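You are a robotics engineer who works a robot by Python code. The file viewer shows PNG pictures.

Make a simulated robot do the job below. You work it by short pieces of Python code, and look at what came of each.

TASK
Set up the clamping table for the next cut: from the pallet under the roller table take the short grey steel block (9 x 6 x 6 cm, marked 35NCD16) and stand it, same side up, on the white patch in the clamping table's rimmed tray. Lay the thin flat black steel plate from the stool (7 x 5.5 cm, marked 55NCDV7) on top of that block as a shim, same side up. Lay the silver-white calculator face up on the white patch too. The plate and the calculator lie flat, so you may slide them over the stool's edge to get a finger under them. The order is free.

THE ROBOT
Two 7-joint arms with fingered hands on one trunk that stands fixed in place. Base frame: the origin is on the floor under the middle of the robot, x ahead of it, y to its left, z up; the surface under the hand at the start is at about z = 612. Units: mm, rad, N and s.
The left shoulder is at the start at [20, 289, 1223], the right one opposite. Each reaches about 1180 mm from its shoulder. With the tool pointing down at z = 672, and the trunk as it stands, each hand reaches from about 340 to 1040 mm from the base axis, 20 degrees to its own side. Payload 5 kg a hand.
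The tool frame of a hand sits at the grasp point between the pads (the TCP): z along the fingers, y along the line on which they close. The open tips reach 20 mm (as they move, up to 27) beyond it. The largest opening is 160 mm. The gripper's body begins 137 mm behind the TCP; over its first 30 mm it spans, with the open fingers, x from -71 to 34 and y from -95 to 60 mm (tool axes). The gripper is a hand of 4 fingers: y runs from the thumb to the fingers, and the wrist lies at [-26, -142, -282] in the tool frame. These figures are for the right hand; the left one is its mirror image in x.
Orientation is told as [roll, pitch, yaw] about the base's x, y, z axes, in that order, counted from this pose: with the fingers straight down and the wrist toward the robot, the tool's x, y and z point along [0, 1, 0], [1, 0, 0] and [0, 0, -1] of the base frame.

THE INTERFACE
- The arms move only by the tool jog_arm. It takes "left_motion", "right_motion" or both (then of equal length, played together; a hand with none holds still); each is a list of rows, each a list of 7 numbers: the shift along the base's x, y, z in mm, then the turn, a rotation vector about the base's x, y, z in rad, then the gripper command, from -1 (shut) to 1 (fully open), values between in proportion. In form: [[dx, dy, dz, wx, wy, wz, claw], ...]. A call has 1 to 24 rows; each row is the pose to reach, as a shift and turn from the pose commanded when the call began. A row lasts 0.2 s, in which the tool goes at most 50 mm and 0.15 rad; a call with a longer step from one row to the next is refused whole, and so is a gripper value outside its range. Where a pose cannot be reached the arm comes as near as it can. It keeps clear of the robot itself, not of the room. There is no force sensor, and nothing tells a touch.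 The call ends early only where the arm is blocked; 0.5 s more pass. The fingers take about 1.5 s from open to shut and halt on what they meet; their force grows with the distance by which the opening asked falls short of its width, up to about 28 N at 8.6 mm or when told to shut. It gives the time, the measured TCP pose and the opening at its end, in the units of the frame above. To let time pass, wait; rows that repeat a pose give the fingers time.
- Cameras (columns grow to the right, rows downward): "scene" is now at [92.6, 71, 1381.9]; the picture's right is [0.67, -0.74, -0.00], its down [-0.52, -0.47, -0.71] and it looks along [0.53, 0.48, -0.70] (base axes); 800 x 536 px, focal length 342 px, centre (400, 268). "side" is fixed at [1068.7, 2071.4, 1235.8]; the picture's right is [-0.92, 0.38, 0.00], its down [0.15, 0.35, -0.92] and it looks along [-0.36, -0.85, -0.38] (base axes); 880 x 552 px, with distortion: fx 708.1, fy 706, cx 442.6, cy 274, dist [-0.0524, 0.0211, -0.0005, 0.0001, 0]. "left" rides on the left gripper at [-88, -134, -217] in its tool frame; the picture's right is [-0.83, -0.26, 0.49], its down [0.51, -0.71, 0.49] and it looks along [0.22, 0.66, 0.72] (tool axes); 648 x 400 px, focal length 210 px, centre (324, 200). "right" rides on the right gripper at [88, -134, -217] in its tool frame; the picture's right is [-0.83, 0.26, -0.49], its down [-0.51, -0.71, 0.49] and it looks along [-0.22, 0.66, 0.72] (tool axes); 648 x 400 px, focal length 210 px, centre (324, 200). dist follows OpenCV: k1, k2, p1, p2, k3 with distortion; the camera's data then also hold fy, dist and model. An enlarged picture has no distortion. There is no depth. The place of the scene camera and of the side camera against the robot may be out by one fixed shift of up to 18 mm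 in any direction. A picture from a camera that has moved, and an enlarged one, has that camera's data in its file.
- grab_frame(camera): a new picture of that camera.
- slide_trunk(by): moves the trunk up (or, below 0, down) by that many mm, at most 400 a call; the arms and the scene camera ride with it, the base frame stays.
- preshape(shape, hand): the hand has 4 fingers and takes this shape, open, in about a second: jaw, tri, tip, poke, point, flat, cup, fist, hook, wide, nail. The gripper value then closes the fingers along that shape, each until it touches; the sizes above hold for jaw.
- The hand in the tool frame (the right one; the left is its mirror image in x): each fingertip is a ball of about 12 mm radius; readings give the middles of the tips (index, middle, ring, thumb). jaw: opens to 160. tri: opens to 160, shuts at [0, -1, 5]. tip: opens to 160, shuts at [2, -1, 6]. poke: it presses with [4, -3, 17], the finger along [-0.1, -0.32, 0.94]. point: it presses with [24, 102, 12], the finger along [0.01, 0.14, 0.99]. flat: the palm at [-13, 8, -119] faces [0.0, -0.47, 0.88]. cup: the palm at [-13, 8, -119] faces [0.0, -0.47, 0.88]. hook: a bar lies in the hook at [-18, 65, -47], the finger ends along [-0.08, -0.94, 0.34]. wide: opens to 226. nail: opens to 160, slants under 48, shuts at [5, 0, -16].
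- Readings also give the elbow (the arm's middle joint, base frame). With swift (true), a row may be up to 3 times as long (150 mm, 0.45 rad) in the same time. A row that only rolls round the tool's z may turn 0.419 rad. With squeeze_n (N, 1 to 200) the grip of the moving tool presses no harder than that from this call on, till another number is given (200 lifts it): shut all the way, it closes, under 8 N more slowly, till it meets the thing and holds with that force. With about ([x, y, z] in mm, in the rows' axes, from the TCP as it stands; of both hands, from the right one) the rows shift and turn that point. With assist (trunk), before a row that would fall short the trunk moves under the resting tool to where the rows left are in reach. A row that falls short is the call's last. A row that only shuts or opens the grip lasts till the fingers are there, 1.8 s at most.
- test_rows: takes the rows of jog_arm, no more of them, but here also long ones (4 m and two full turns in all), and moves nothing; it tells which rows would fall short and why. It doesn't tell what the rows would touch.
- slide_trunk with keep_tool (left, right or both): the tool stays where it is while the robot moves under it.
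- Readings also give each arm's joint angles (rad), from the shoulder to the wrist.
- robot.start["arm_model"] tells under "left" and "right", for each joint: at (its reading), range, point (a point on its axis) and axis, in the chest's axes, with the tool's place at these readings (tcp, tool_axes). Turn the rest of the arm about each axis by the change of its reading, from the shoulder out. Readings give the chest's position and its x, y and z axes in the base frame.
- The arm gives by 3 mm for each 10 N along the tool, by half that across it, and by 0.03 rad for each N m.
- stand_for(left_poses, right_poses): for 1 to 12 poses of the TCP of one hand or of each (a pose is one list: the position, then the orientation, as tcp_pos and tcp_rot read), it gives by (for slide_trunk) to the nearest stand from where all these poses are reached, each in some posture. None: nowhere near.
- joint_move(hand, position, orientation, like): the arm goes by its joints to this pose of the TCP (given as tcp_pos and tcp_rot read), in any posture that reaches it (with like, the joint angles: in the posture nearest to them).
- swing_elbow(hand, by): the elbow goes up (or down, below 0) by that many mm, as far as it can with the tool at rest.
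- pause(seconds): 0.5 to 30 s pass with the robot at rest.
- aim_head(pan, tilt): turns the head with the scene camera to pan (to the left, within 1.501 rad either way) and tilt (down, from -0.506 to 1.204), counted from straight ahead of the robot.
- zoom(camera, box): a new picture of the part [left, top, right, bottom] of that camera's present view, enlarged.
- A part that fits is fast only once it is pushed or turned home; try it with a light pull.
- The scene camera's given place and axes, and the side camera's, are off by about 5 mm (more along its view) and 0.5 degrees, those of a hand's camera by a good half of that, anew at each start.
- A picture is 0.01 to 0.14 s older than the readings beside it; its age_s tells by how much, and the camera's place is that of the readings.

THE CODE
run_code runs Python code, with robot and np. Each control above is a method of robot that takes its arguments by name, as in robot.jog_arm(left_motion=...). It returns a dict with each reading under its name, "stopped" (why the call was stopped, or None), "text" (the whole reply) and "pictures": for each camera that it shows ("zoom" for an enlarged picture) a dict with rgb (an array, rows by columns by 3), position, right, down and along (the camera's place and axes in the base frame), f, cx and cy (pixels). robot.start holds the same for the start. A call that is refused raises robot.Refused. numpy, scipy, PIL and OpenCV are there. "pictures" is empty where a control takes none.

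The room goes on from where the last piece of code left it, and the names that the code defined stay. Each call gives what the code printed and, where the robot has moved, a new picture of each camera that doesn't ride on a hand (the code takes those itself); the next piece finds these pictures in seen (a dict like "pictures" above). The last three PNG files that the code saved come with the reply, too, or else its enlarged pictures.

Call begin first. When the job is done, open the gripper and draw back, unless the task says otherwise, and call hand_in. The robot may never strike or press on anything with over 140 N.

Request:
begin()

```text
The code runs in /workdir/runs/start0.
clock: 0.0
left_tcp_pos: [597.8, 577.1, 843.0]
left_tcp_rot: [-0.002, 0.002, -0.001]
left_grip_width: 159.5
left_shape: jaw
left_fingertips: [[-10.4, 91.1, 5.5], [18.6, 92.1, 6.1], [47.5, 93.4, -0.4], [-0.1, -93.3, 3.1]]
left_joint angles: [2.553, 0.686, -0.328, 1.963, -0.663, 0.176, -0.087]
left_elbow: [237.3, 582.7, 1488.0]
right_tcp_pos: [671.7, 90.4, 830.5]
right_tcp_rot: [0.001, 0.003, 0.0]
right_grip_width: 159.5
right_shape: jaw
right_fingertips: [[10.9, 90.9, 4.5], [-19.4, 91.5, 5.8], [-47.9, 92.9, -0.3], [0.1, -92.8, 2.4]]
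right_joint angles: [1.981, -0.031, 0.845, 1.698, 1.161, 0.922, -1.178]
right_elbow: [435.6, -249.6, 1380.2]
trunk travel left (down, up): [-225.0, 465.0]
chest position: [9.8, 4.0, 1223.5]
chest axes: [[1.0, 0.0, -0.0073], [0.0, 1.0, -0.004], [0.0073, 0.004, 1.0]]
head pan, tilt: [0.735, 0.77]
at 0 s; pictures: scene, side
```

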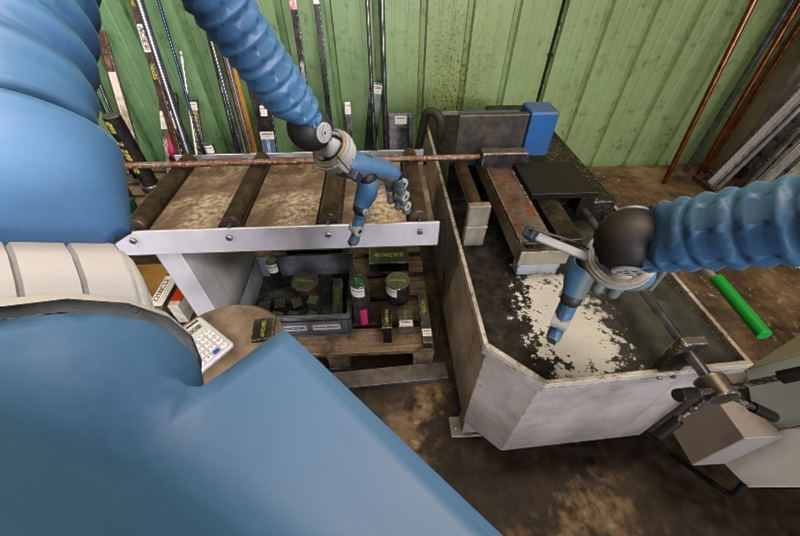

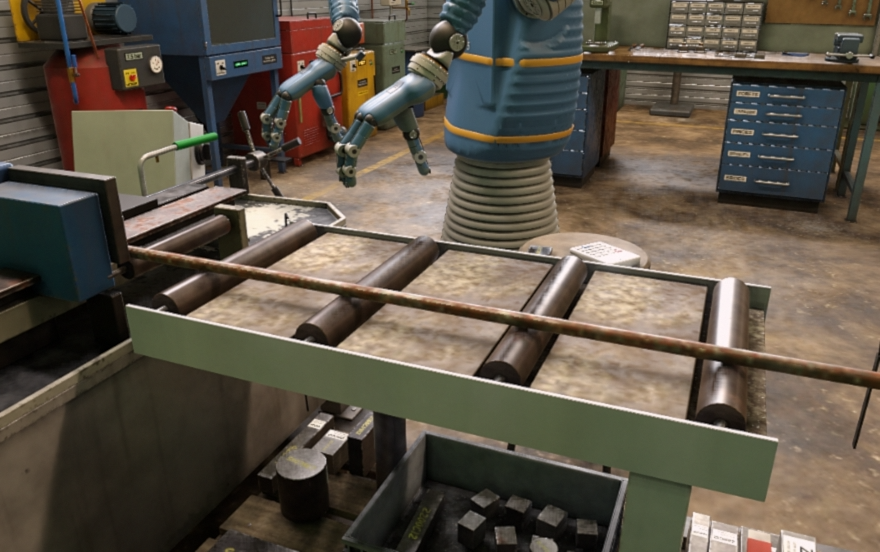

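```python
import json, pprint
print({k:(v if k not in('pictures',) else list(v.keys())) for k,v in robot.start.items()})
from PIL import Image
def save(p,name):
    Image.fromarray(p['rgb']).save(name)
r=robot.zoom(camera='scene',box=[330,230,460,360]); save(r['pictures']['zoom'],'z1.png')
print({k:v for k,v in r['pictures']['zoom'].items() if k!='rgb'}, r['pictures']['zoom']['rgb'].shape)
r=robot.zoom(camera='scene',box=[160,270,330,400]); save(r['pictures']['zoom'],'z2.png')
r=robot.zoom(camera='scene',box=[460,220,760,440]); save(r['pictures']['zoom'],'z3.png')
```

```text
{'stopped': None, 'text': 'clock: 0.0\nleft_tcp_pos: [597.8, 577.1, 843.0]\nleft_tcp_rot: [-0.002, 0.002, -0.001]\nleft_grip_width: 159.5\nleft_shape: jaw\nleft_fingertips: [[-10.4, 91.1, 5.5], [18.6, 92.1, 6.1], [47.5, 93.4, -0.4], [-0.1, -93.3, 3.1]]\nleft_joint angles: [2.553, 0.686, -0.328, 1.963, -0.663, 0.176, -0.087]\nleft_elbow: [237.3, 582.7, 1488.0]\nright_tcp_pos: [671.7, 90.4, 830.5]\nright_tcp_rot: [0.001, 0.003, 0.0]\nright_grip_width: 159.5\nright_shape: jaw\nright_fingertips: [[10.9, 90.9, 4.5], [-19.4, 91.5, 5.8], [-47.9, 92.9, -0.3], [0.1, -92.8, 2.4]]\nright_joint angles: [1.981, -0.031, 0.845, 1.698, 1.161, 0.922, -1.178]\nright_elbow: [435.6, -249.6, 1380.2]\ntrunk travel left (down, up): [-225.0, 465.0]\nchest position: [9.8, 4.0, 1223.5]\nchest axes: [[1.0, 0.0, -0.0073], [0.0, 1.0, -0.004], [0.0073, 0.004, 1.0]]\nhead pan, tilt: [0.735, 0.77]', 'clock': 0.0, 'left_tcp_pos': [597.8, 577.1, 843.0], 'left_tcp_rot': [-0.002, 0.002, -0.001], 'left_grip_width': 159.5, 'left_shape': 'jaw', 'left_fingertips': [[-10.4, 91.1, 5.5], [18.6, 92.1, 6.1], [47.5, 93.4, -0.4], [-0.1, -93.3, 3.1]], 'left_joint angles': [2.553, 0.686, -0.328, 1.963, -0.663, 0.176, -0.087], 'left_elbow': [237.3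, 582.7, 1488.0], 'right_tcp_pos': [671.7, 90.4, 830.5], 'right_tcp_rot': [0.001, 0.003, 0.0], 'right_grip_width': 159.5, 'right_shape': 'jaw', 'right_fingertips': [[10.9, 90.9, 4.5], [-19.4, 91.5, 5.8], [-47.9, 92.9, -0.3], [0.1, -92.8, 2.4]], 'right_joint angles': [1.981, -0.031, 0.845, 1.698, 1.161, 0.922, -1.178], 'right_elbow': [435.6, -249.6, 1380.2], 'trunk travel left (down, up)': [-225.0, 465.0], 'chest position': [9.8, 4.0, 1223.5], 'chest axes': [[1.0, 0.0, -0.0073], [0.0, 1.0, -0.004], [0.0073, 0.004, 1.0]], 'head pan, tilt': [0.735, 0.77], 'pictures': ['scene', 'right', 'left', 'side'], 'arm_model': {'left': {'at': [2.55359, 0.68574, -0.32795, 1.96384, -0.66392, 0.1761, -0.08657], 'range': [[-1.15192, 2.96706], [-0.40143, 2.56563], [-2.56563, 2.56563], [0.03491, 2.51327], [-2.86234, 2.86234], [-2.00713, 2.00713], [-3.00197, 3.00197]], 'point': [[11.0, 203.4, 1.8], [11.0, 284.2, 2.2], [68.0, 368.8, 89.3], [224.4, 575.0, 268.8], [308.5, 597.4, 163.5], [439.0, 595.0, -85.0], [472.7, 595.3, -128.4]], 'axis': [[0.0, -1.0, -0.004], [-0.8361, -0.0022, 0.5486], [-0.4245, -0.6308, -0.6496], [-0.5983, 0.7339, -0.3216], [-0.4652, 0.0087, 0.8852], [0.0692, -0.9965, 0.0462], [-0.6127, -0.0059, 0.7903]], 'slides': [False, False, False, False, False, False, False], 'tcp': [585.3, 570.6, -365.1], 'tool_axes': [[-0.0009, 1.0, 0.0068], [0.9999, 0.0008, 0.0137], [0.0137, 0.0068, -0.9999]]}, 'right': {'at': [1.98165, -0.03211, 0.84526, 1.69751, 1.15977, 0.92066, -1.17827], 'range': [[-1.15192, 2.96706], [-0.40143, 2.56563], [-2.56563, 2.56563], [0.03491, 2.51327], [-2.86234, 2.86234], [-2.00713, 2.00713], [-3.00197, 3.00197]], 'point': [[11.0, -213.1, 0.2], [11.0, -293.9, -0.1], [133.6, -289.8, 54.3], [428.1, -254.3, 160.2], [477.7, -152.2, 84.3], [514.2, 55.7, -100.8], [547.9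, 56.0, -144.3]], 'axis': [[0.0, -1.0, -0.004], [0.4061, 0.0036, -0.9138], [0.9134, 0.0305, 0.406], [-0.3233, 0.6605, 0.6776], [0.1301, 0.7403, -0.6595], [-0.7301, -0.3785, -0.5689], [0.6128, 0.0059, -0.7903]], 'slides': [False, False, False, False, False, False, False], 'tcp': [660.5, 84.1, -380.6], 'tool_axes': [[-0.0003, 1.0, 0.0073], [0.9999, 0.0002, 0.0138], [0.0138, 0.0073, -0.9999]]}}}
{'position': array([  92.6,   71. , 1381.9]), 'right': array([ 0.671 , -0.7414, -0.002 ]), 'down': array([-0.5209, -0.4696, -0.7128]), 'along': array([ 0.5276,  0.4794, -0.7014]), 'f': 1410.3, 'cx': 420.6, 'cy': 156.7, 'age_s': 0.036} (536, 800, 3)
at 0 s; pictures: z1.png, z2.png, z3.png
```

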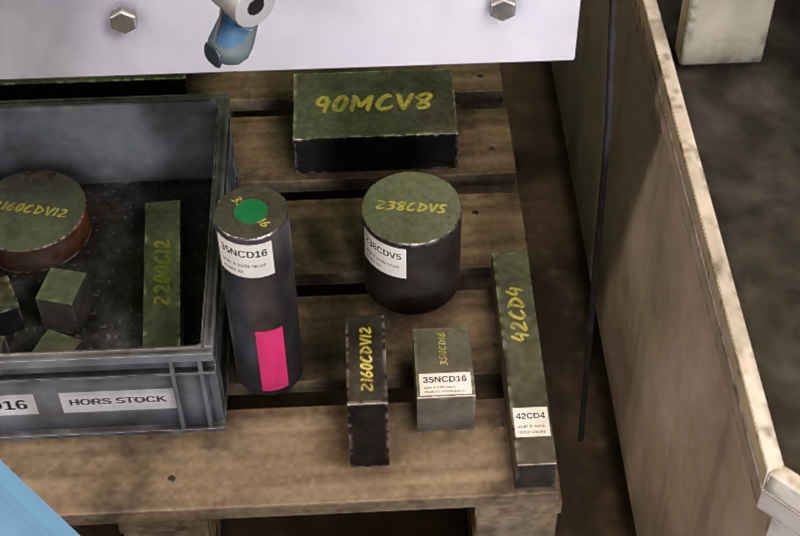

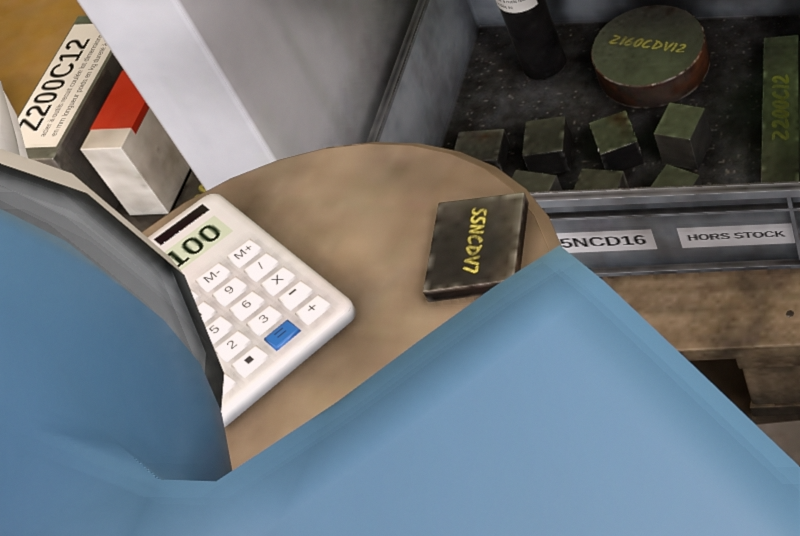

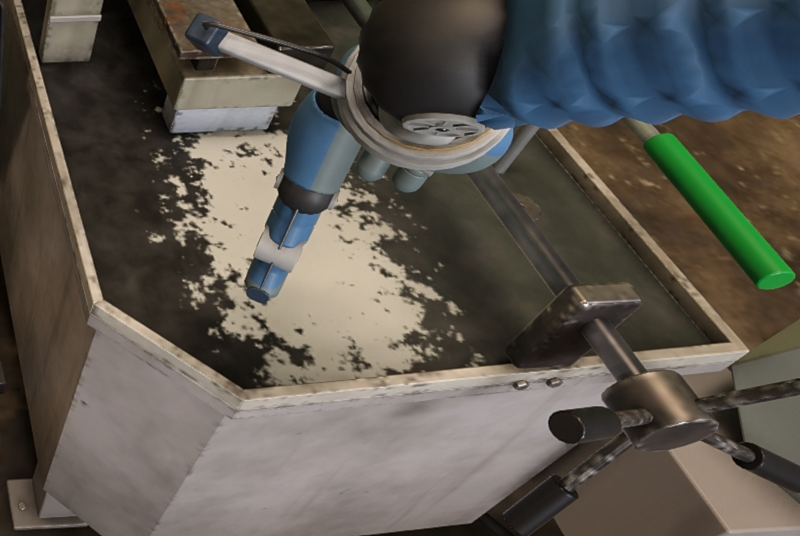

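```python
for c in ['left','right']:
    r=robot.grab_frame(camera=c); p=r['pictures'][c]
    Image.fromarray(p['rgb']).resize((1296,800),Image.LANCZOS).save(c+'.png')
    print({k:v for k,v in p.items() if k!='rgb'})
r=robot.zoom(camera='side',box=[220,340,520,552]); save(r['pictures']['zoom'],'z3.png')
print({k:v for k,v in r['pictures']['zoom'].items() if k!='rgb'})
for c in ['scene','side']: print({k:v for k,v in robot.start['pictures'][c].items() if k!='rgb'})
```

```text
{'position': array([ 464.8,  489. , 1060. ]), 'right': array([-0.2586, -0.8355, -0.4848]), 'down': array([-0.7106,  0.5046, -0.4904]), 'along': array([ 0.6544,  0.2177, -0.7242]), 'f': 210.5, 'cx': 324.0, 'cy': 200.0, 'age_s': 0.048}
{'position': array([ 539.6,  177.3, 1048.4]), 'right': array([ 0.2578, -0.8346,  0.4868]), 'down': array([-0.7101, -0.5053, -0.4903]), 'along': array([ 0.6552, -0.2192, -0.7229]), 'f': 210.5, 'cx': 324.0, 'cy': 200.0, 'age_s': 0.022}
{'position': array([1068.7, 2071.4, 1235.8]), 'right': array([-0.923 ,  0.3847,  0.    ]), 'down': array([ 0.148 ,  0.355 , -0.9231]), 'along': array([-0.3551, -0.852 , -0.3846]), 'f': 1795.8, 'cx': 626.8, 'cy': -168.2, 'age_s': 0.04}
{'position': array([  92.6,   71. , 1381.9]), 'right': array([ 0.671 , -0.7414, -0.002 ]), 'down': array([-0.5209, -0.4696, -0.7128]), 'along': array([ 0.5276,  0.4794, -0.7014]), 'f': 342.1, 'cx': 400.0, 'cy': 268.0, 'age_s': 0.036}
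{'position': array([1068.7, 2071.4, 1235.8]), 'right': array([-0.923 ,  0.3847,  0.    ]), 'down': array([ 0.148 ,  0.355 , -0.9231]), 'along': array([-0.3551, -0.852 , -0.3846]), 'f': 708.1, 'cx': 442.6, 'cy': 274.0, 'fy': 706.0, 'dist': array([-0.0524,  0.0211, -0.0005,  0.0001,  0.    ]), 'model': 'radial', 'age_s': 0.04}
at 0 s; pictures: left.png, right.png, z3.png
```

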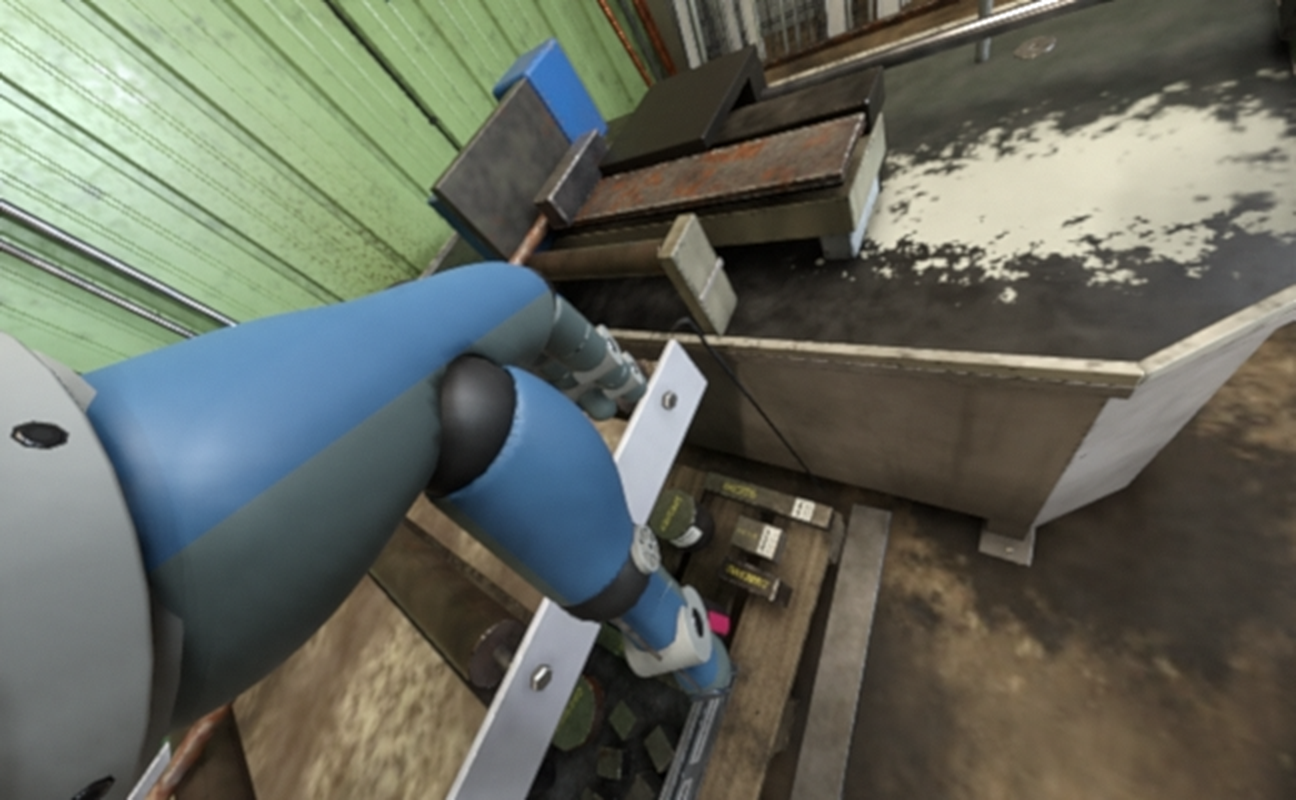

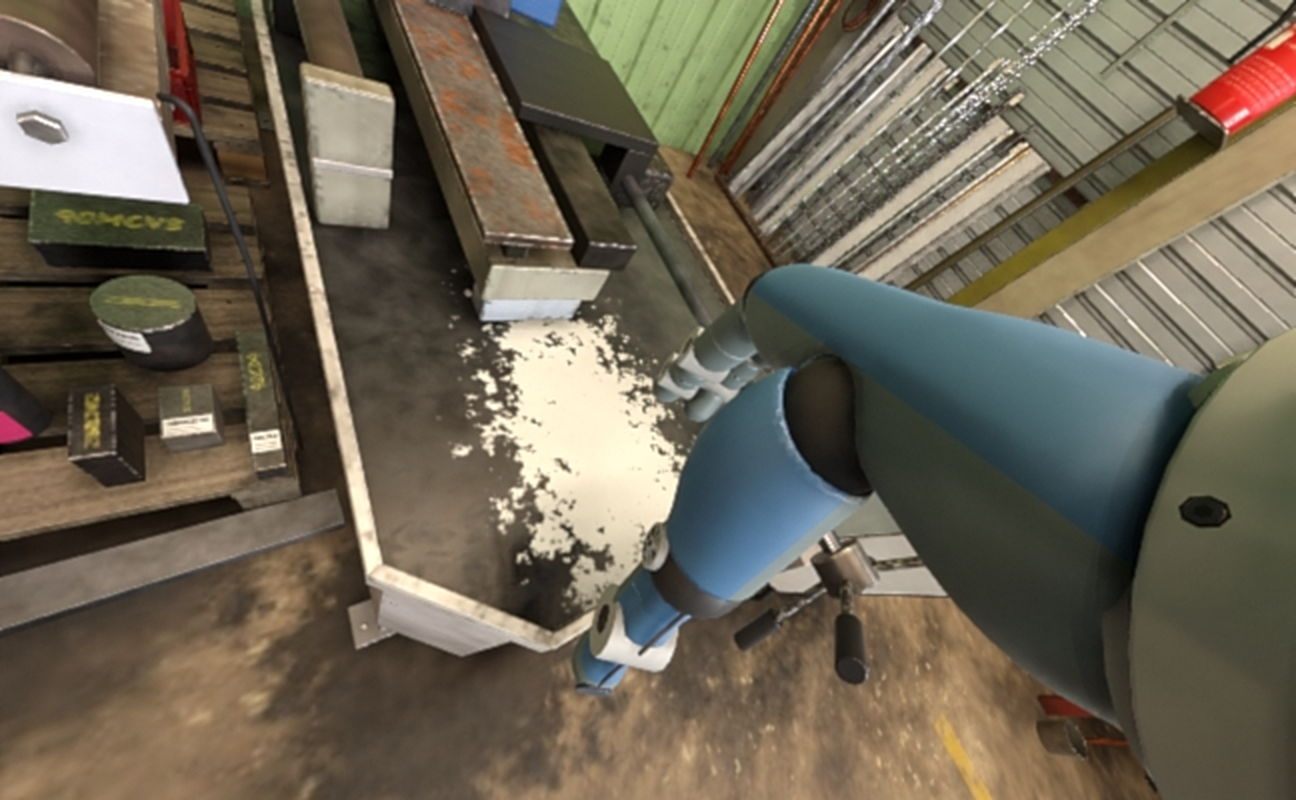

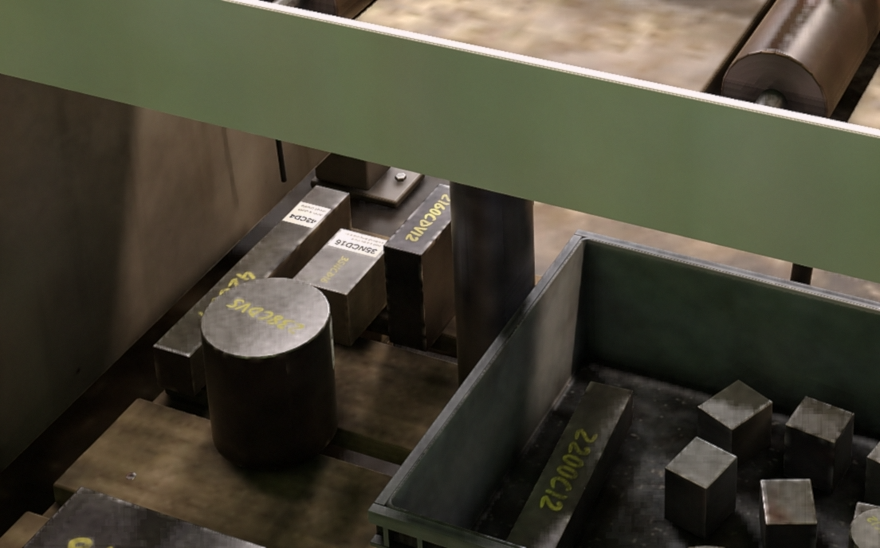

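```python
import cv2
from scipy.spatial.transform import Rotation as Rot
np.set_printoptions(precision=1,suppress=True,linewidth=160)
def cam(p): return {k:v for k,v in p.items() if k!='rgb'}
def ray(c,u,v):
    if 'dist' in c:
        K=np.array([[c['f'],0,c['cx']],[0,c['fy'],c['cy']],[0,0,1.]])
        x,y=cv2.undistortPoints(np.array([[[u,v]]],float),K,np.array(c['dist']))[0,0]
    else:
        x=(u-c['cx'])/c['f']; y=(v-c['cy'])/c['f']
    d=np.array(c['along'])+x*np.array(c['right'])+y*np.array(c['down'])
    return np.array(c['position'],float), d/np.linalg.norm(d)
def onz(c,u,v,z):
    o,d=ray(c,u,v); return o+d*(z-o[2])/d[2]
def tri(*obs):
    A=np.zeros((3,3));b=np.zeros(3);rs=[]
    for c,u,v in obs:
        o,d=ray(c,u,v);M=np.eye(3)-np.outer(d,d);A+=M;b+=M@o;rs.append((o,M))
    X=np.linalg.solve(A,b)
    return X,np.array([np.linalg.norm(M@(X-o)) for o,M in rs])
def proj(c,X):
    d=np.array(X,float)-c['position']
    z=d@c['along']
    return np.array([c['cx']+c['f']*(d@c['right'])/z, c['cy']+c.get('fy',c['f'])*(d@c['down'])/z])
S0=cam(robot.start['pictures']['scene']);D0=cam(robot.start['pictures']['side'])
L0=cam(robot.start['pictures']['left']);R0=cam(robot.start['pictures']['right'])
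def sc(c,k):
    c=dict(c);c['f']*=k;c['cx']*=k;c['cy']*=k;return c
L2=sc(L0,2);R2=sc(R0,2)
Z1=dict(S0,f=1410.3,cx=420.6,cy=156.7)
ZD={k:D0[k] for k in['position','right','down','along']};ZD.update(f=1795.8,cx=626.8,cy=-168.2)
print('blk near-right',tri((Z1,474,395),(ZD,341,228),(R2,218,433),(L2,783,531)))
print('blk near-left',tri((Z1,417,397),(ZD,386,240),(R2,162,440),(L2,771,560)))
print('blk far-left',tri((Z1,413,329),(ZD,349,293),(R2,158,387),(L2,731,543)))
print('blk far-right',tri((Z1,467,328),(R2,211,383),(L2,741,516)))
print('roller rail near top right',tri((S0,439,221),(R2,155,100),(L2,673,340)))
print('roller rail near bot right',tri((S0,438,244),(R2,189,202),(L2,708,383)))
print('tray corner1',tri((S0,486,346),(R2,372,575),(L2,1140,372)))
print('tray corner2',tri((S0,546,382),(R2,549,645),(D0,345,220)))
print('vise foot L',tri((S0,515,273),(R2,481,321),(L2,855,258)))
```

```text
blk near-right (array([761. , 588.8, 195.7]), array([17.3,  5.1, 11.1, 10.7]))
blk near-left (array([721.7, 631.9, 196.7]), array([15.6,  1.4,  9.2,  7.8]))
blk far-left (array([782.9, 695.6, 197.7]), array([13.6,  7. , 10.2, 10.2]))
blk far-right (array([820.3, 647.5, 210.6]), array([15.3, 10.8,  7.3]))
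roller rail near top right (array([806.2, 539.6, 747.8]), array([14. ,  9.4,  6.8]))
roller rail near bot right (array([801.8, 534.8, 660.7]), array([11.8,  8.3,  5.8]))
tray corner1 (array([598.9, 223.4, 633.5]), array([10.4,  8.1,  2.7]))
tray corner2 (array([597.5,  72.4, 592.4]), array([27.6, 27.2, 47.3]))
vise foot L (array([880. , 293.5, 632.2]), array([12.8, 13.2,  2.6]))
at 0 s; pictures: none, as the robot has not moved
```

```python
def zoom(camera,box,name):
    r=robot.zoom(camera=camera,box=[float(b) for b in box]); p=r['pictures']['zoom']; save(p,name); return cam(p)
ZS=zoom('side',[510,210,660,304],'z1.png'); print(ZS)
ZS2=zoom('scene',[160,270,330,400],'z2.png'); print(ZS2)
ZS3=zoom('side',[200,150,380,262],'z3.png'); print(ZS3)
R_BASE=np.array([[0,1,0],[1,0,0],[0,0,-1.]]).T
def Rtool(rpy): return Rot.from_euler('xyz',rpy).as_matrix()@R_BASE
def rpy_of(R): return Rot.from_matrix(R@R_BASE.T).as_euler('xyz')
for tilt in [0,10,15,20,25,30,40]:
    for yaw in [45,25]:
        r=robot.stand_for(left_poses=[[771,641,175,0,-np.radians(tilt),np.radians(yaw)]])
        print(tilt,yaw,r['text'])
```

```text
{'position': array([1068.7, 2071.4, 1235.8]), 'right': array([-0.9,  0.4,  0. ]), 'down': array([ 0.1,  0.4, -0.9]), 'along': array([-0.4, -0.9, -0.4]), 'f': 4099.0, 'cx': -387.8, 'cy': 372.9, 'age_s': 0.04}
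{'position': array([  92.6,   71. , 1381.9]), 'right': array([ 0.7, -0.7, -0. ]), 'down': array([-0.5, -0.5, -0.7]), 'along': array([ 0.5,  0.5, -0.7]), 'f': 1410.3, 'cx': 1039.1, 'cy': -8.2, 'age_s': 0.036}
{'position': array([1068.7, 2071.4, 1235.8]), 'right': array([-0.9,  0.4,  0. ]), 'down': array([ 0.1,  0.4, -0.9]), 'along': array([-0.4, -0.9, -0.4]), 'f': 3426.9, 'cx': 1182.9, 'cy': 606.1, 'age_s': 0.04}
0 45 by: None
0 25 by: None
10 45 by: None
10 25 by: None
15 45 by: None
15 25 by: None
20 45 by: None
20 25 by: None
25 45 by: None
25 25 by: None
30 45 by: None
30 25 by: None
40 45 by: None
40 25 by: None
at 0 s; pictures: scene, side, z1.png, z2.png, z3.png
```

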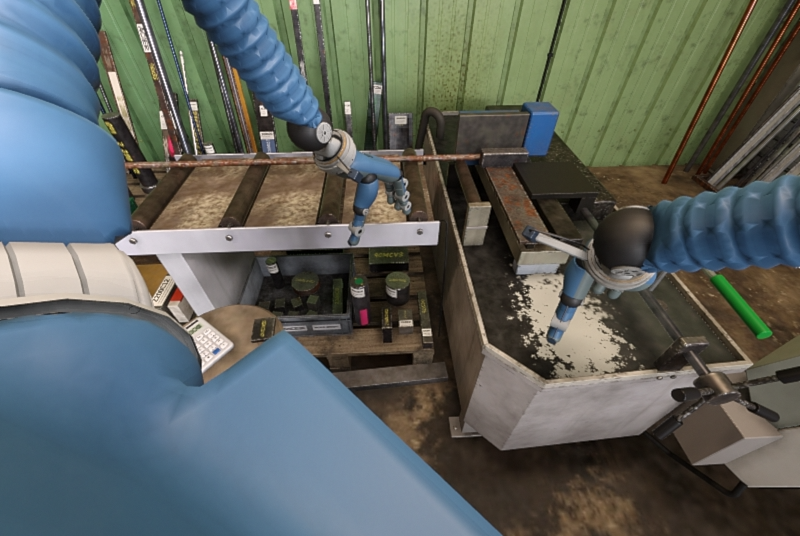

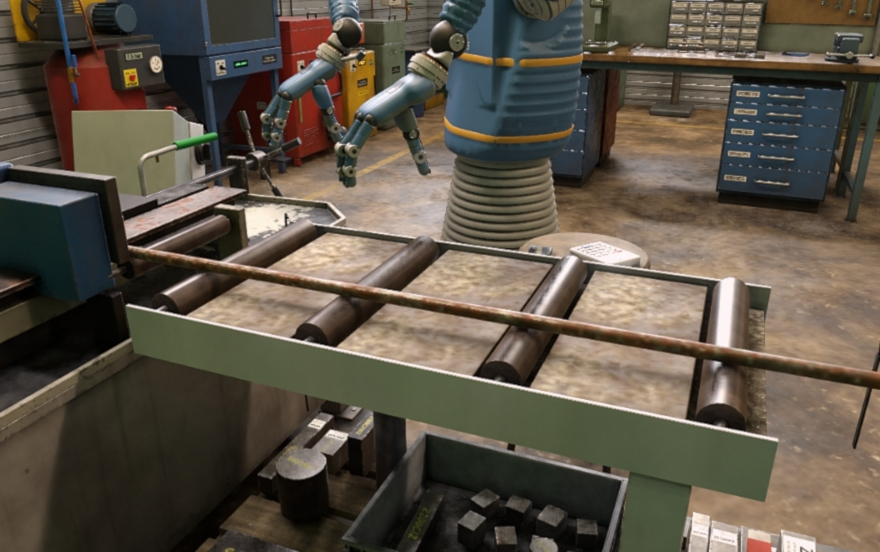

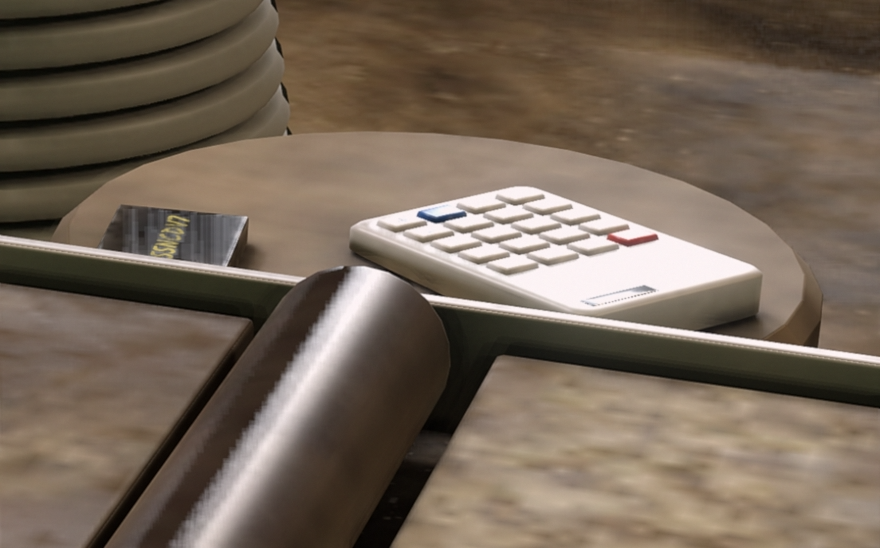

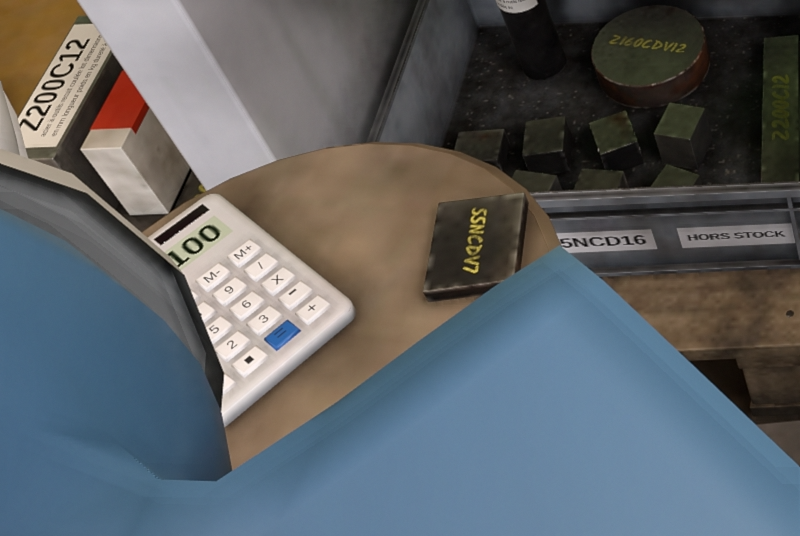

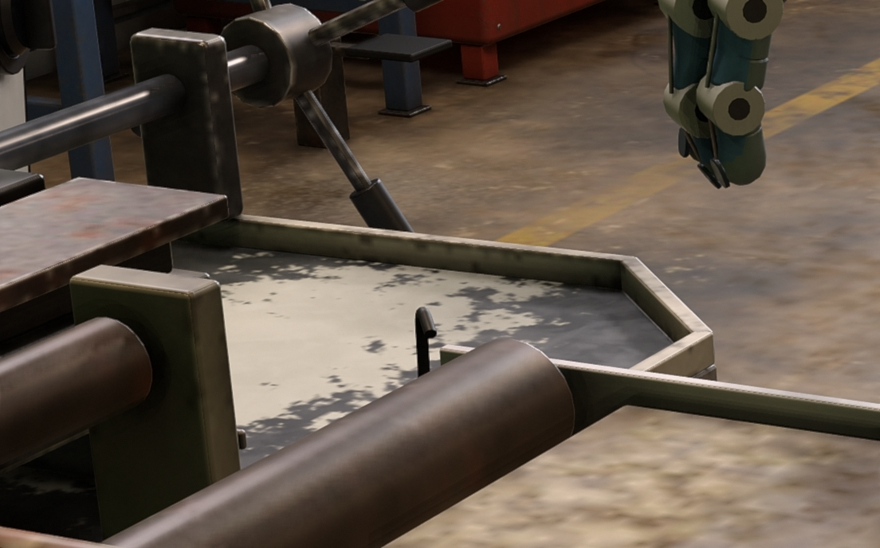

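```python
np.set_printoptions(precision=3,suppress=True,linewidth=160)
AM=robot.start['arm_model']
def fk(hand,q,chest=None,CA=None):
    m=AM[hand]; R=np.eye(3); t=np.zeros(3); pts=[]
    for i in range(7):
        p=np.array(m['point'][i]);a=np.array(m['axis'][i]);a=a/np.linalg.norm(a)
        pts.append(R@p+t)
        Ri=Rot.from_rotvec(a*(q[i]-m['at'][i])).as_matrix()
        t=R@(p-Ri@p)+t; R=R@Ri
    P=R@np.array(m['tcp'])+t; Rt=R@np.array(m['tool_axes']).T
    pts=np.array(pts)
    if chest is not None:
        A=np.array(CA).T
        return A@P+chest, A@Rt, pts@A.T+chest
    return P,Rt,pts
st=robot.start
ch=np.array(st['chest position']);CA=st['chest axes']
P,Rt,pts=fk('left',st['left_joint angles'],ch,CA);print(P,Rt,pts)
print(np.linalg.norm(np.diff(pts,axis=0),axis=1), np.linalg.norm(pts[3]-pts[1]),np.linalg.norm(pts[5]-pts[3]),np.linalg.norm(P-pts[5]))
for pos in [[771,641,175],[771,641,200],[771,641,250],[740,610,175],[700,570,175],[650,520,175]]:
  for tilt in [0,20]:
    r=robot.stand_for(left_poses=[pos+[0,-np.radians(tilt),np.radians(30)]])
    print(pos,tilt,r['text'])
r=robot.test_rows(left_motion=[[771-598,641-577,175-843,0,0,0.6,1]]);print(r['text'])
```

```text
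[592.527 573.605 851.638] [[-0.002  1.     0.006]
 [ 1.     0.002  0.003]
 [ 0.003  0.006 -1.   ]] [[  20.813  207.407 1224.406]
 [  20.816  288.209 1224.483]
 [  78.491  373.184 1310.776]
 [ 236.275  580.165 1488.171]
 [ 319.596  602.213 1382.174]
 [ 448.281  598.954 1132.729]
 [ 481.659  599.117 1089.078]]
[ 80.802 134.14  314.969 136.616 280.702  54.95 ] 448.544410447454 414.2933515763306 316.95652342015495
[771, 641, 175] 0 by: None
[771, 641, 175] 20 by: None
[771, 641, 200] 0 by: None
[771, 641, 200] 20 by: None
[771, 641, 250] 0 by: None
[771, 641, 250] 20 by: -200.0
[740, 610, 175] 0 by: None
[740, 610, 175] 20 by: None
[700, 570, 175] 0 by: -200.0
[700, 570, 175] 20 by: -200.0
[650, 520, 175] 0 by: -200.0
[650, 520, 175] 20 by: -200.0
left hand would fall short: row 1 (row 1: the arm is stretched; short by 189.0 mm and 0.157 rad; no clear posture reaches the last pose from here; with assist the robot looks for a place from which the rows are in reach)
left fingertips at the last pose, as now bent (base frame): [[851.0, 683.0, 172.0], [835.0, 708.0, 171.0], [819.0, 733.0, 177.0], [693.0, 588.0, 174.0]]
at 0 s; pictures: scene, side
```

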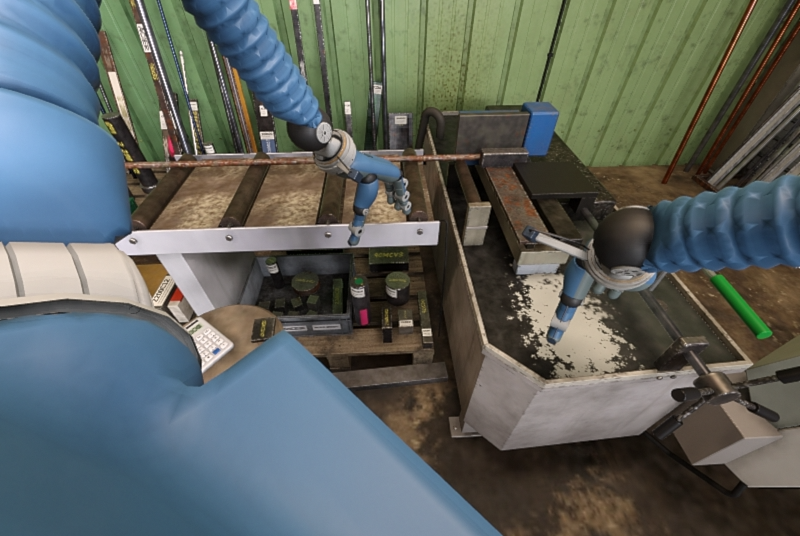

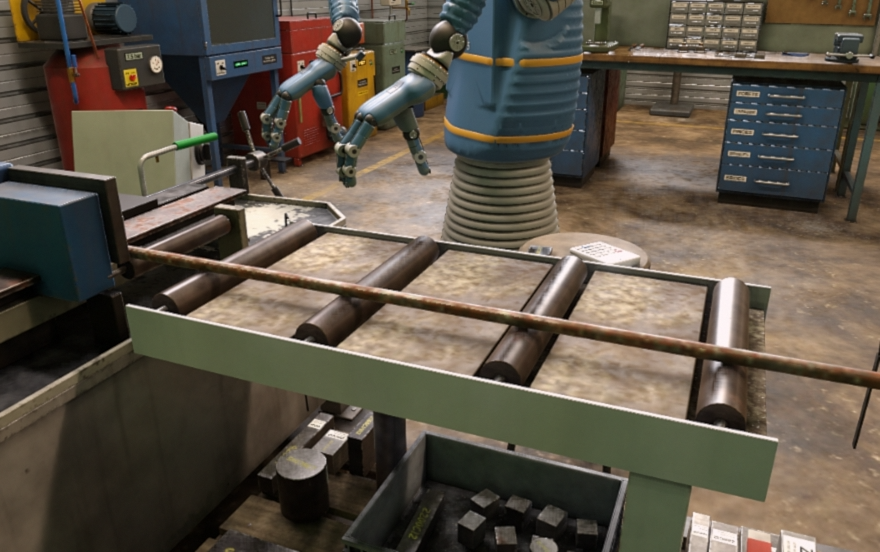

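```python
np.set_printoptions(precision=1,suppress=True,linewidth=160)
print('plate near-left',tri((ZS2,424,291),(ZS,248,216)))
print('calc near-right',tri((ZS2,352,308),(ZS,355,226)))
print('calc blue key',tri((ZS2,282,334),(ZS,441,213)))
print('calc solar',tri((ZS2,182,224),(ZS,619,296)))
print('tray c1',tri((S0,486,346),(R2,372,575),(L2,1140,372),(ZS3,708,334)))
print('tray c2',tri((S0,546,382),(R2,549,645),(ZS3,630,259)))
for uv in [(424,291),(439,202),(526,194),(515,272)]: print(onz(ZS2,*uv,620))
for uv in [(145,229),(205,191),(300,153),(380,143),(460,155),(520,187),(560,246)]: print('stool',onz(ZS2,*uv,610))
for uv in [(55,237),(120,172),(250,140),(400,132),(600,158),(750,213),(805,275),(790,325)]: print('stool s',onz(ZS,*uv,610))
```

```text
plate near-left (array([202.1, 686.6, 635.7]), array([0.6, 0.6]))
calc near-right (array([165.5, 710.4, 634. ]), array([0.1, 0.1]))
calc blue key (array([128.5, 720.2, 638.3]), array([1.3, 1.3]))
calc solar (array([124.5, 839.4, 644. ]), array([1.5, 1.5]))
tray c1 (array([600. , 223.8, 625.3]), array([10.1,  7.8,  7.4,  6.5]))
tray c2 (array([605.6,  68.5, 626.4]), array([ 7.8, 10.1,  5.1]))
[203.9 700.  620. ]
[247.9 755.6 620. ]
[290.7 718.  620. ]
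[250.7 669.5 620. ]
stool [106.3 890.4 610. ]
stool [147.7 891.7 610. ]
stool [207.5 874.9 610. ]
stool [249.7 841.6 610. ]
stool [281.7 790.1 610. ]
stool [294.  734.7 610. ]
stool [284.1 672.9 610. ]
stool s [256.  617.9 610. ]
stool s [189.6 556.  610. ]
stool s [113.2 540.9 610. ]
stool s [ 43.5 557.9 610. ]
stool s [-20.7 623.4 610. ]
stool s [-39.1 708.7 610. ]
stool s [-14.  779.4 610. ]
stool s [ 27.3 823.2 610. ]
at 0 s; pictures: none, as the robot has not moved
```

```python
def zoom_at(camera,X,half,name,c=None):
    if c is None: c=cam(robot.grab_frame(camera=camera)['pictures'][camera])
    u,v=proj(c,X); W,H={'left':(648,400),'right':(648,400),'scene':(800,536),'side':(880,552)}[camera]
    hw=half;hh=half*H/W
    u=min(max(u,hw),W-hw);v=min(max(v,hh),H-hh)
    return zoom(camera,[u-hw,v-hh,u+hw,v+hh],name)
B=np.array([771,641,190.])
A1=zoom_at('left',B,54,'z1.png');A2=zoom_at('right',B,60,'z2.png');A3=zoom_at('scene',B,66,'z3.png')
for a in(A1,A2,A3):print(a['f'],a['cx'],a['cy'])
```

```text
1262.7 8.6 -217.7
1136.6 1587.2 162.5
2073.1 350.3 -55.0
at 0 s; pictures: z1.png, z2.png, z3.png
```

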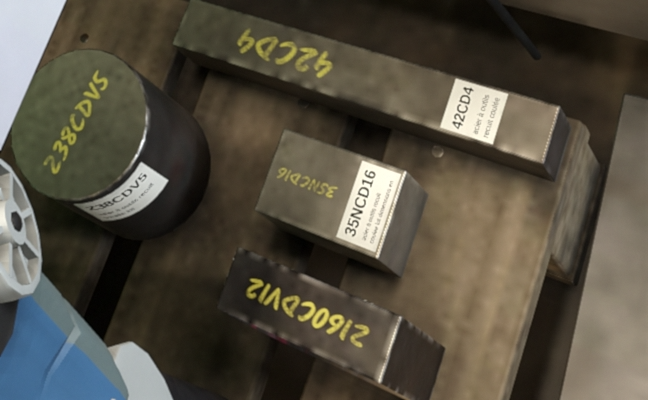

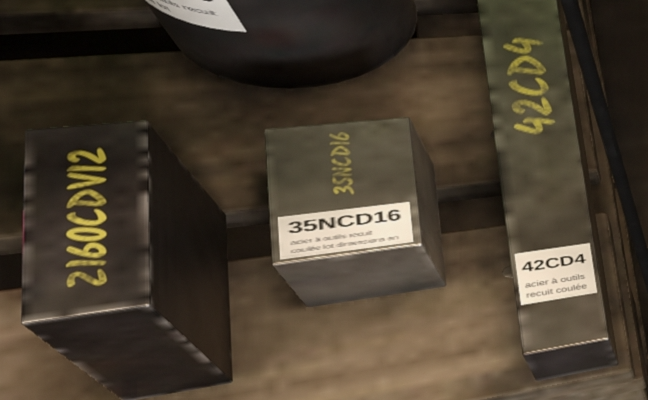

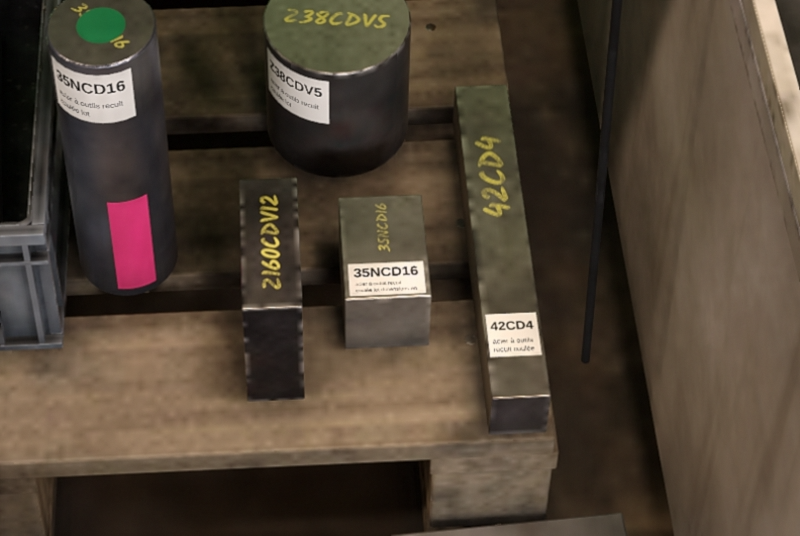

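```python
PT={
'bNR':[(A1,405,170),(A2,421,243),(A3,431,295),(ZD,341,228)],
'bNL':[(A1,378,261),(A2,274,263),(A3,345,299),(ZD,386,240)],
'bFL':[(A1,256,208),(A2,266,129),(A3,339,198),(ZD,349,293)],
'bFR':[(A1,285,129),(A2,408,118),(A3,422,195)],
'bNRb':[(A1,427,193),(A2,445,285),(A3,429,344)],
'bNLb':[(A1,400,277),(A2,304,305),(A3,346,347)],
'zNR':[(A1,401,316),(A2,152,305),(A3,303,307)],
'zNL':[(A1,379,385),(A2,23,321),(A3,243,309)],
'zFR':[(A1,238,248),(A2,148,121),(A3,297,178),(ZD,388,249)],
'zFL':[(A1,219,309),(A2,27,130),(A3,240,180),(ZD,421,255)],
'zNRb':[(A1,445,348),(A2,232,380),(A3,305,398)],
'cNR':[(A1,560,106),(A2,608,340),(A3,549,396),(ZD,316,185)],
'cNL':[(A1,543,163),(A2,524,353),(A3,491,398),(ZD,350,194)],
'cFL':[(A1,173,44),(A3,456,87),(ZD,189,355)],
}
for k,o in PT.items():
    X,e=tri(*o); X2,e2=tri(*[a for a in o if a[0] is A1 or a[0] is A2]) if o[1][0] is A2 else (None,None)
    print(k,X,e,'| hands',X2,e2)
```

```text
bNR [763.2 591.2 197.5] [ 9.4  9.5 13.8  6.5] | hands [766.  582.3 199.3] [3.5 3.5]
bNL [722.4 632.5 197.4] [ 9.1  8.6 14.7  1.1] | hands [724.  625.4 195.3] [4.8 4.8]
bFL [783.4 695.4 197.7] [ 9.9 10.  14.   7.5] | hands [786.6 685.7 200. ] [3.5 3.5]
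bFR [821.8 647.7 209.9] [ 6.1  9.8 14.1] | hands [828.3 644.7 198. ] [3.5 3.5]
bNRb [759.5 585.4 153.7] [ 5.5 10.3 14.2] | hands [765.9 582.3 139.3] [3.4 3.4]
bNLb [718.3 627.8 153. ] [ 6.   9.5 13.7] | hands [723.1 624.5 141.8] [3.5 3.5]
zNR [670.4 622.5 254.7] [ 6.2  9.1 13.5] | hands [674.3 618.8 245.5] [3.4 3.4]
zNL [643.  651.8 253.2] [ 6.6  9.  13. ] | hands [646.2 648.1 245.2] [4.2 4.2]
zFR [748.2 705.6 243.7] [ 9.2 10.  12.7  9.1] | hands [752.1 697.  244. ] [3.4 3.4]
zFL [720.2 731.8 246. ] [ 9.5  9.  13.5  5.2] | hands [722.5 722.7 247.7] [4.1 4.1]
zNRb [669.3 621.8 150.1] [ 6.3  9.9 13.7] | hands [673.6 618.5 138.2] [4.2 4.2]
cNR [762.4 484.1 182.2] [ 9.8  9.8 14.9  5.9] | hands [764.8 474.9 183.7] [3.3 3.3]
cNL [735.1 512.5 181.6] [10.3 10.4 14.7  7.1] | hands [737.8 503.  184.3] [4. 4.]
cFL [929.5 711.6 185.3] [12.4 10.9  3.7] | hands None None
at 0 s; pictures: none, as the robot has not moved
```

```python
state=dict(robot.start)
cmd={h:[np.array(state[h+'_tcp_pos'],float),Rtool(state[h+'_tcp_rot'])] for h in('left','right')}
grip={'left':1.0,'right':1.0}
def upd(r):
    for k,v in r.items():
        if k not in('pictures','text'): state[k]=v
    return r
def meas(h): return np.array(state[h+'_tcp_pos'],float),Rtool(state[h+'_tcp_rot'])
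def resync(h=None):
    for k in ([h] if h else ['left','right']): cmd[k]=list(meas(k))
def show(h):
    print(h,'t',state['clock'],'pos',state[h+'_tcp_pos'],'rpy°',np.degrees(state[h+'_tcp_rot']),'w',state[h+'_grip_width'],'elbow',state[h+'_elbow'],'q',state[h+'_joint angles'],'stopped',state['stopped'])
def RD(roll,tilt,yaw): return Rtool(np.radians([roll,-tilt,yaw]))
def mkrows(h,pos,R,g,step,astep,ease=True):
    p0,R0=cmd[h]
    dp=np.array(pos,float)-p0; rv=Rot.from_matrix(R@R0.T).as_rotvec()
    n=max(1,int(np.ceil(max(np.linalg.norm(dp)/step,np.linalg.norm(rv)/astep))))
    s=np.arange(1,n+1)/n
    if ease and n>=3:
        w=np.ones(n+2);w[0]=w[-1]=1/3;w[1]=w[-2]=2/3
        s=np.cumsum(w)/w.sum()
    return [(p0+dp*t,Rot.from_rotvec(rv*t).as_matrix()@R0,g) for t in s]
def play(h,poses,quiet=False,**kw):
    for i in range(0,len(poses),24):
        p0,R0=cmd[h]; part=poses[i:i+24]
        rows=[[float(x) for x in list(p-p0)+list(Rot.from_matrix(R@R0.T).as_rotvec())+[g]] for p,R,g in part]
        r=upd(robot.jog_arm(**{h+'_motion':rows},**kw))
        cmd[h]=[part[-1][0].copy(),part[-1][1].copy()];grip[h]=part[-1][2]
        if r['stopped']:
            print('STOPPED',r['text']);resync(h);return False
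    if not quiet: show(h)
    return True
def move(h,pos=None,R=None,g=None,step=35,astep=0.1,d=None,**kw):
    if pos is None: pos=cmd[h][0]+(0 if d is None else np.array(d,float))
    if R is None: R=cmd[h][1]
    if g is None: g=grip[h]
    return play(h,mkrows(h,pos,R,g,step,astep),**kw)
def test(h,*targets):
    p0,R0=cmd[h]
    rows=[[float(x) for x in list(np.array(p)-p0)+list(Rot.from_matrix(R@R0.T).as_rotvec())+[grip[h]]] for p,R in targets]
    t=robot.test_rows(**{h+'_motion':rows})['text'];print(t);return t
def snap(c,name=None,k=2):
    p=robot.grab_frame(camera=c)['pictures'][c]
    im=Image.fromarray(p['rgb'])
    if name: im.resize((im.width*k,im.height*k),Image.LANCZOS).save(name)
    return sc(cam(p),k)
test('right',([671,90,1050],RD(0,0,0)),([600,-250,1080],RD(0,0,0)))
test('left',([520,450,880],RD(0,10,45)))
move('right',[671,90,1050]);move('right',[620,-250,1080])
move('left',[520,450,880],RD(0,10,45))
```

```text
every row is in reach
right fingertips at the last pose, as now bent (base frame): [[691.0, -240.0, 1077.0], [692.0, -270.0, 1076.0], [693.0, -299.0, 1082.0], [507.0, -251.0, 1078.0]]
every row is in reach
left fingertips at the last pose, as now bent (base frame): [[590.0, 506.0, 893.0], [570.0, 528.0, 893.0], [549.0, 548.0, 899.0], [455.0, 385.0, 863.0]]
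right t 3.2 pos [672.1, 88.2, 1053.5] rpy° [-0.1  0.2  0. ] w 159.6 elbow [373.9, -297.1, 1497.2] q [2.267, 0.084, 1.026, 1.7, 1.546, 1.028, -1.529] stopped None
right t 6.2 pos [617.9, -249.7, 1082.6] rpy° [0.2 0.  0. ] w 159.6 elbow [225.3, -599.0, 1470.6] q [2.524, 0.82, 0.789, 2.152, 1.435, 0.99, -1.85] stopped None
left t 9.5 pos [519.3, 448.1, 881.4] rpy° [  0.  -10.1  45.3] w 159.5 elbow [333.2, 234.0, 1537.2] q [2.433, -0.133, -0.197, 2.461, 0.522, 0.698, 0.278] stopped None
at 9 s; pictures: scene, side
```

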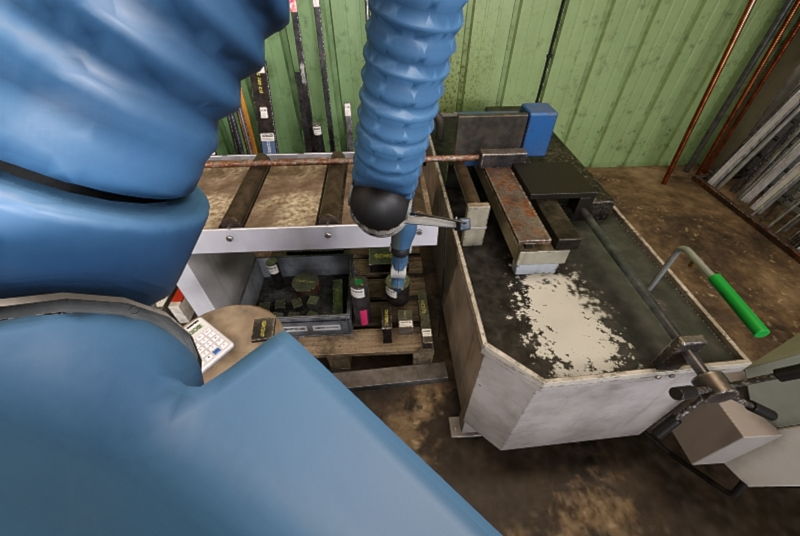

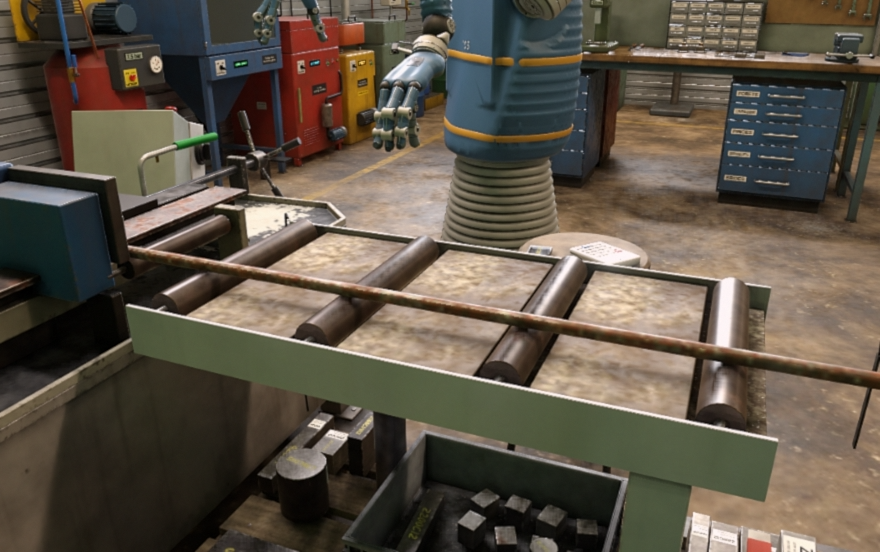

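```python
def ortho(p,x0,x1,y0,y1,z,name,res=0.6,ang=0,grid=50):
    # picture: up = +a, left = +b ; (a,b) frame rotated by ang about z
    c=cam(p);ca,sa=np.cos(ang),np.sin(ang)
    a=np.arange(x1,x0,-res);b=np.arange(y1,y0,-res)
    Aa,Bb=np.meshgrid(a,b,indexing='ij')
    X=np.stack([Aa*ca-Bb*sa,Aa*sa+Bb*ca,np.full_like(Aa,z)],-1)-c['position']
    zz=X@c['along'];U=c['cx']+c['f']*(X@c['right'])/zz;V=c['cy']+c['f']*(X@c['down'])/zz
    im=cv2.remap(p['rgb'],(U-0.5).astype('f4'),(V-0.5).astype('f4'),cv2.INTER_CUBIC).copy()
    ov=im.copy()
    for g in range(int(np.ceil(x0/grid))*grid,int(x1),grid):
        r=int((x1-g)/res);cv2.line(ov,(0,r),(im.shape[1],r),(0,255,255),1);cv2.putText(im,str(g),(2,r-2),0,0.4,(255,255,0),1);cv2.putText(ov,str(g),(2,r-2),0,0.4,(255,255,0),1)
    for g in range(int(np.ceil(y0/grid))*grid,int(y1),grid):
        r=int((y1-g)/res);cv2.line(ov,(r,0),(r,im.shape[0]),(0,255,255),1);cv2.putText(im,str(g),(r+2,12),0,0.4,(255,255,0),1);cv2.putText(ov,str(g),(r+2,12),0,0.4,(255,255,0),1)
    im=cv2.addWeighted(im,0.7,ov,0.3,0)
    if name: Image.fromarray(im).save(name)
    return im
ANG=np.radians(44.5)
def uv(X): X=np.array(X,float);return np.array([X[0]*np.cos(ANG)+X[1]*np.sin(ANG),-X[0]*np.sin(ANG)+X[1]*np.cos(ANG)]+list(X[2:]))
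def xy(u,v,z): return np.array([u*np.cos(ANG)-v*np.sin(ANG),u*np.sin(ANG)+v*np.cos(ANG),z])
pT=robot.zoom(camera='scene',box=[440,190,760,404])['pictures']['zoom']
ortho(pT,400,1000,-850,-200,612,'o1.png',res=0.7,ang=ANG)
ortho(robot.start['pictures']['right'],400,1000,-850,-200,612,'o2.png',res=0.7,ang=ANG)
L3=snap('left','left.png')
```

```text
at 9 s; pictures: o1.png, o2.png, left.png
```

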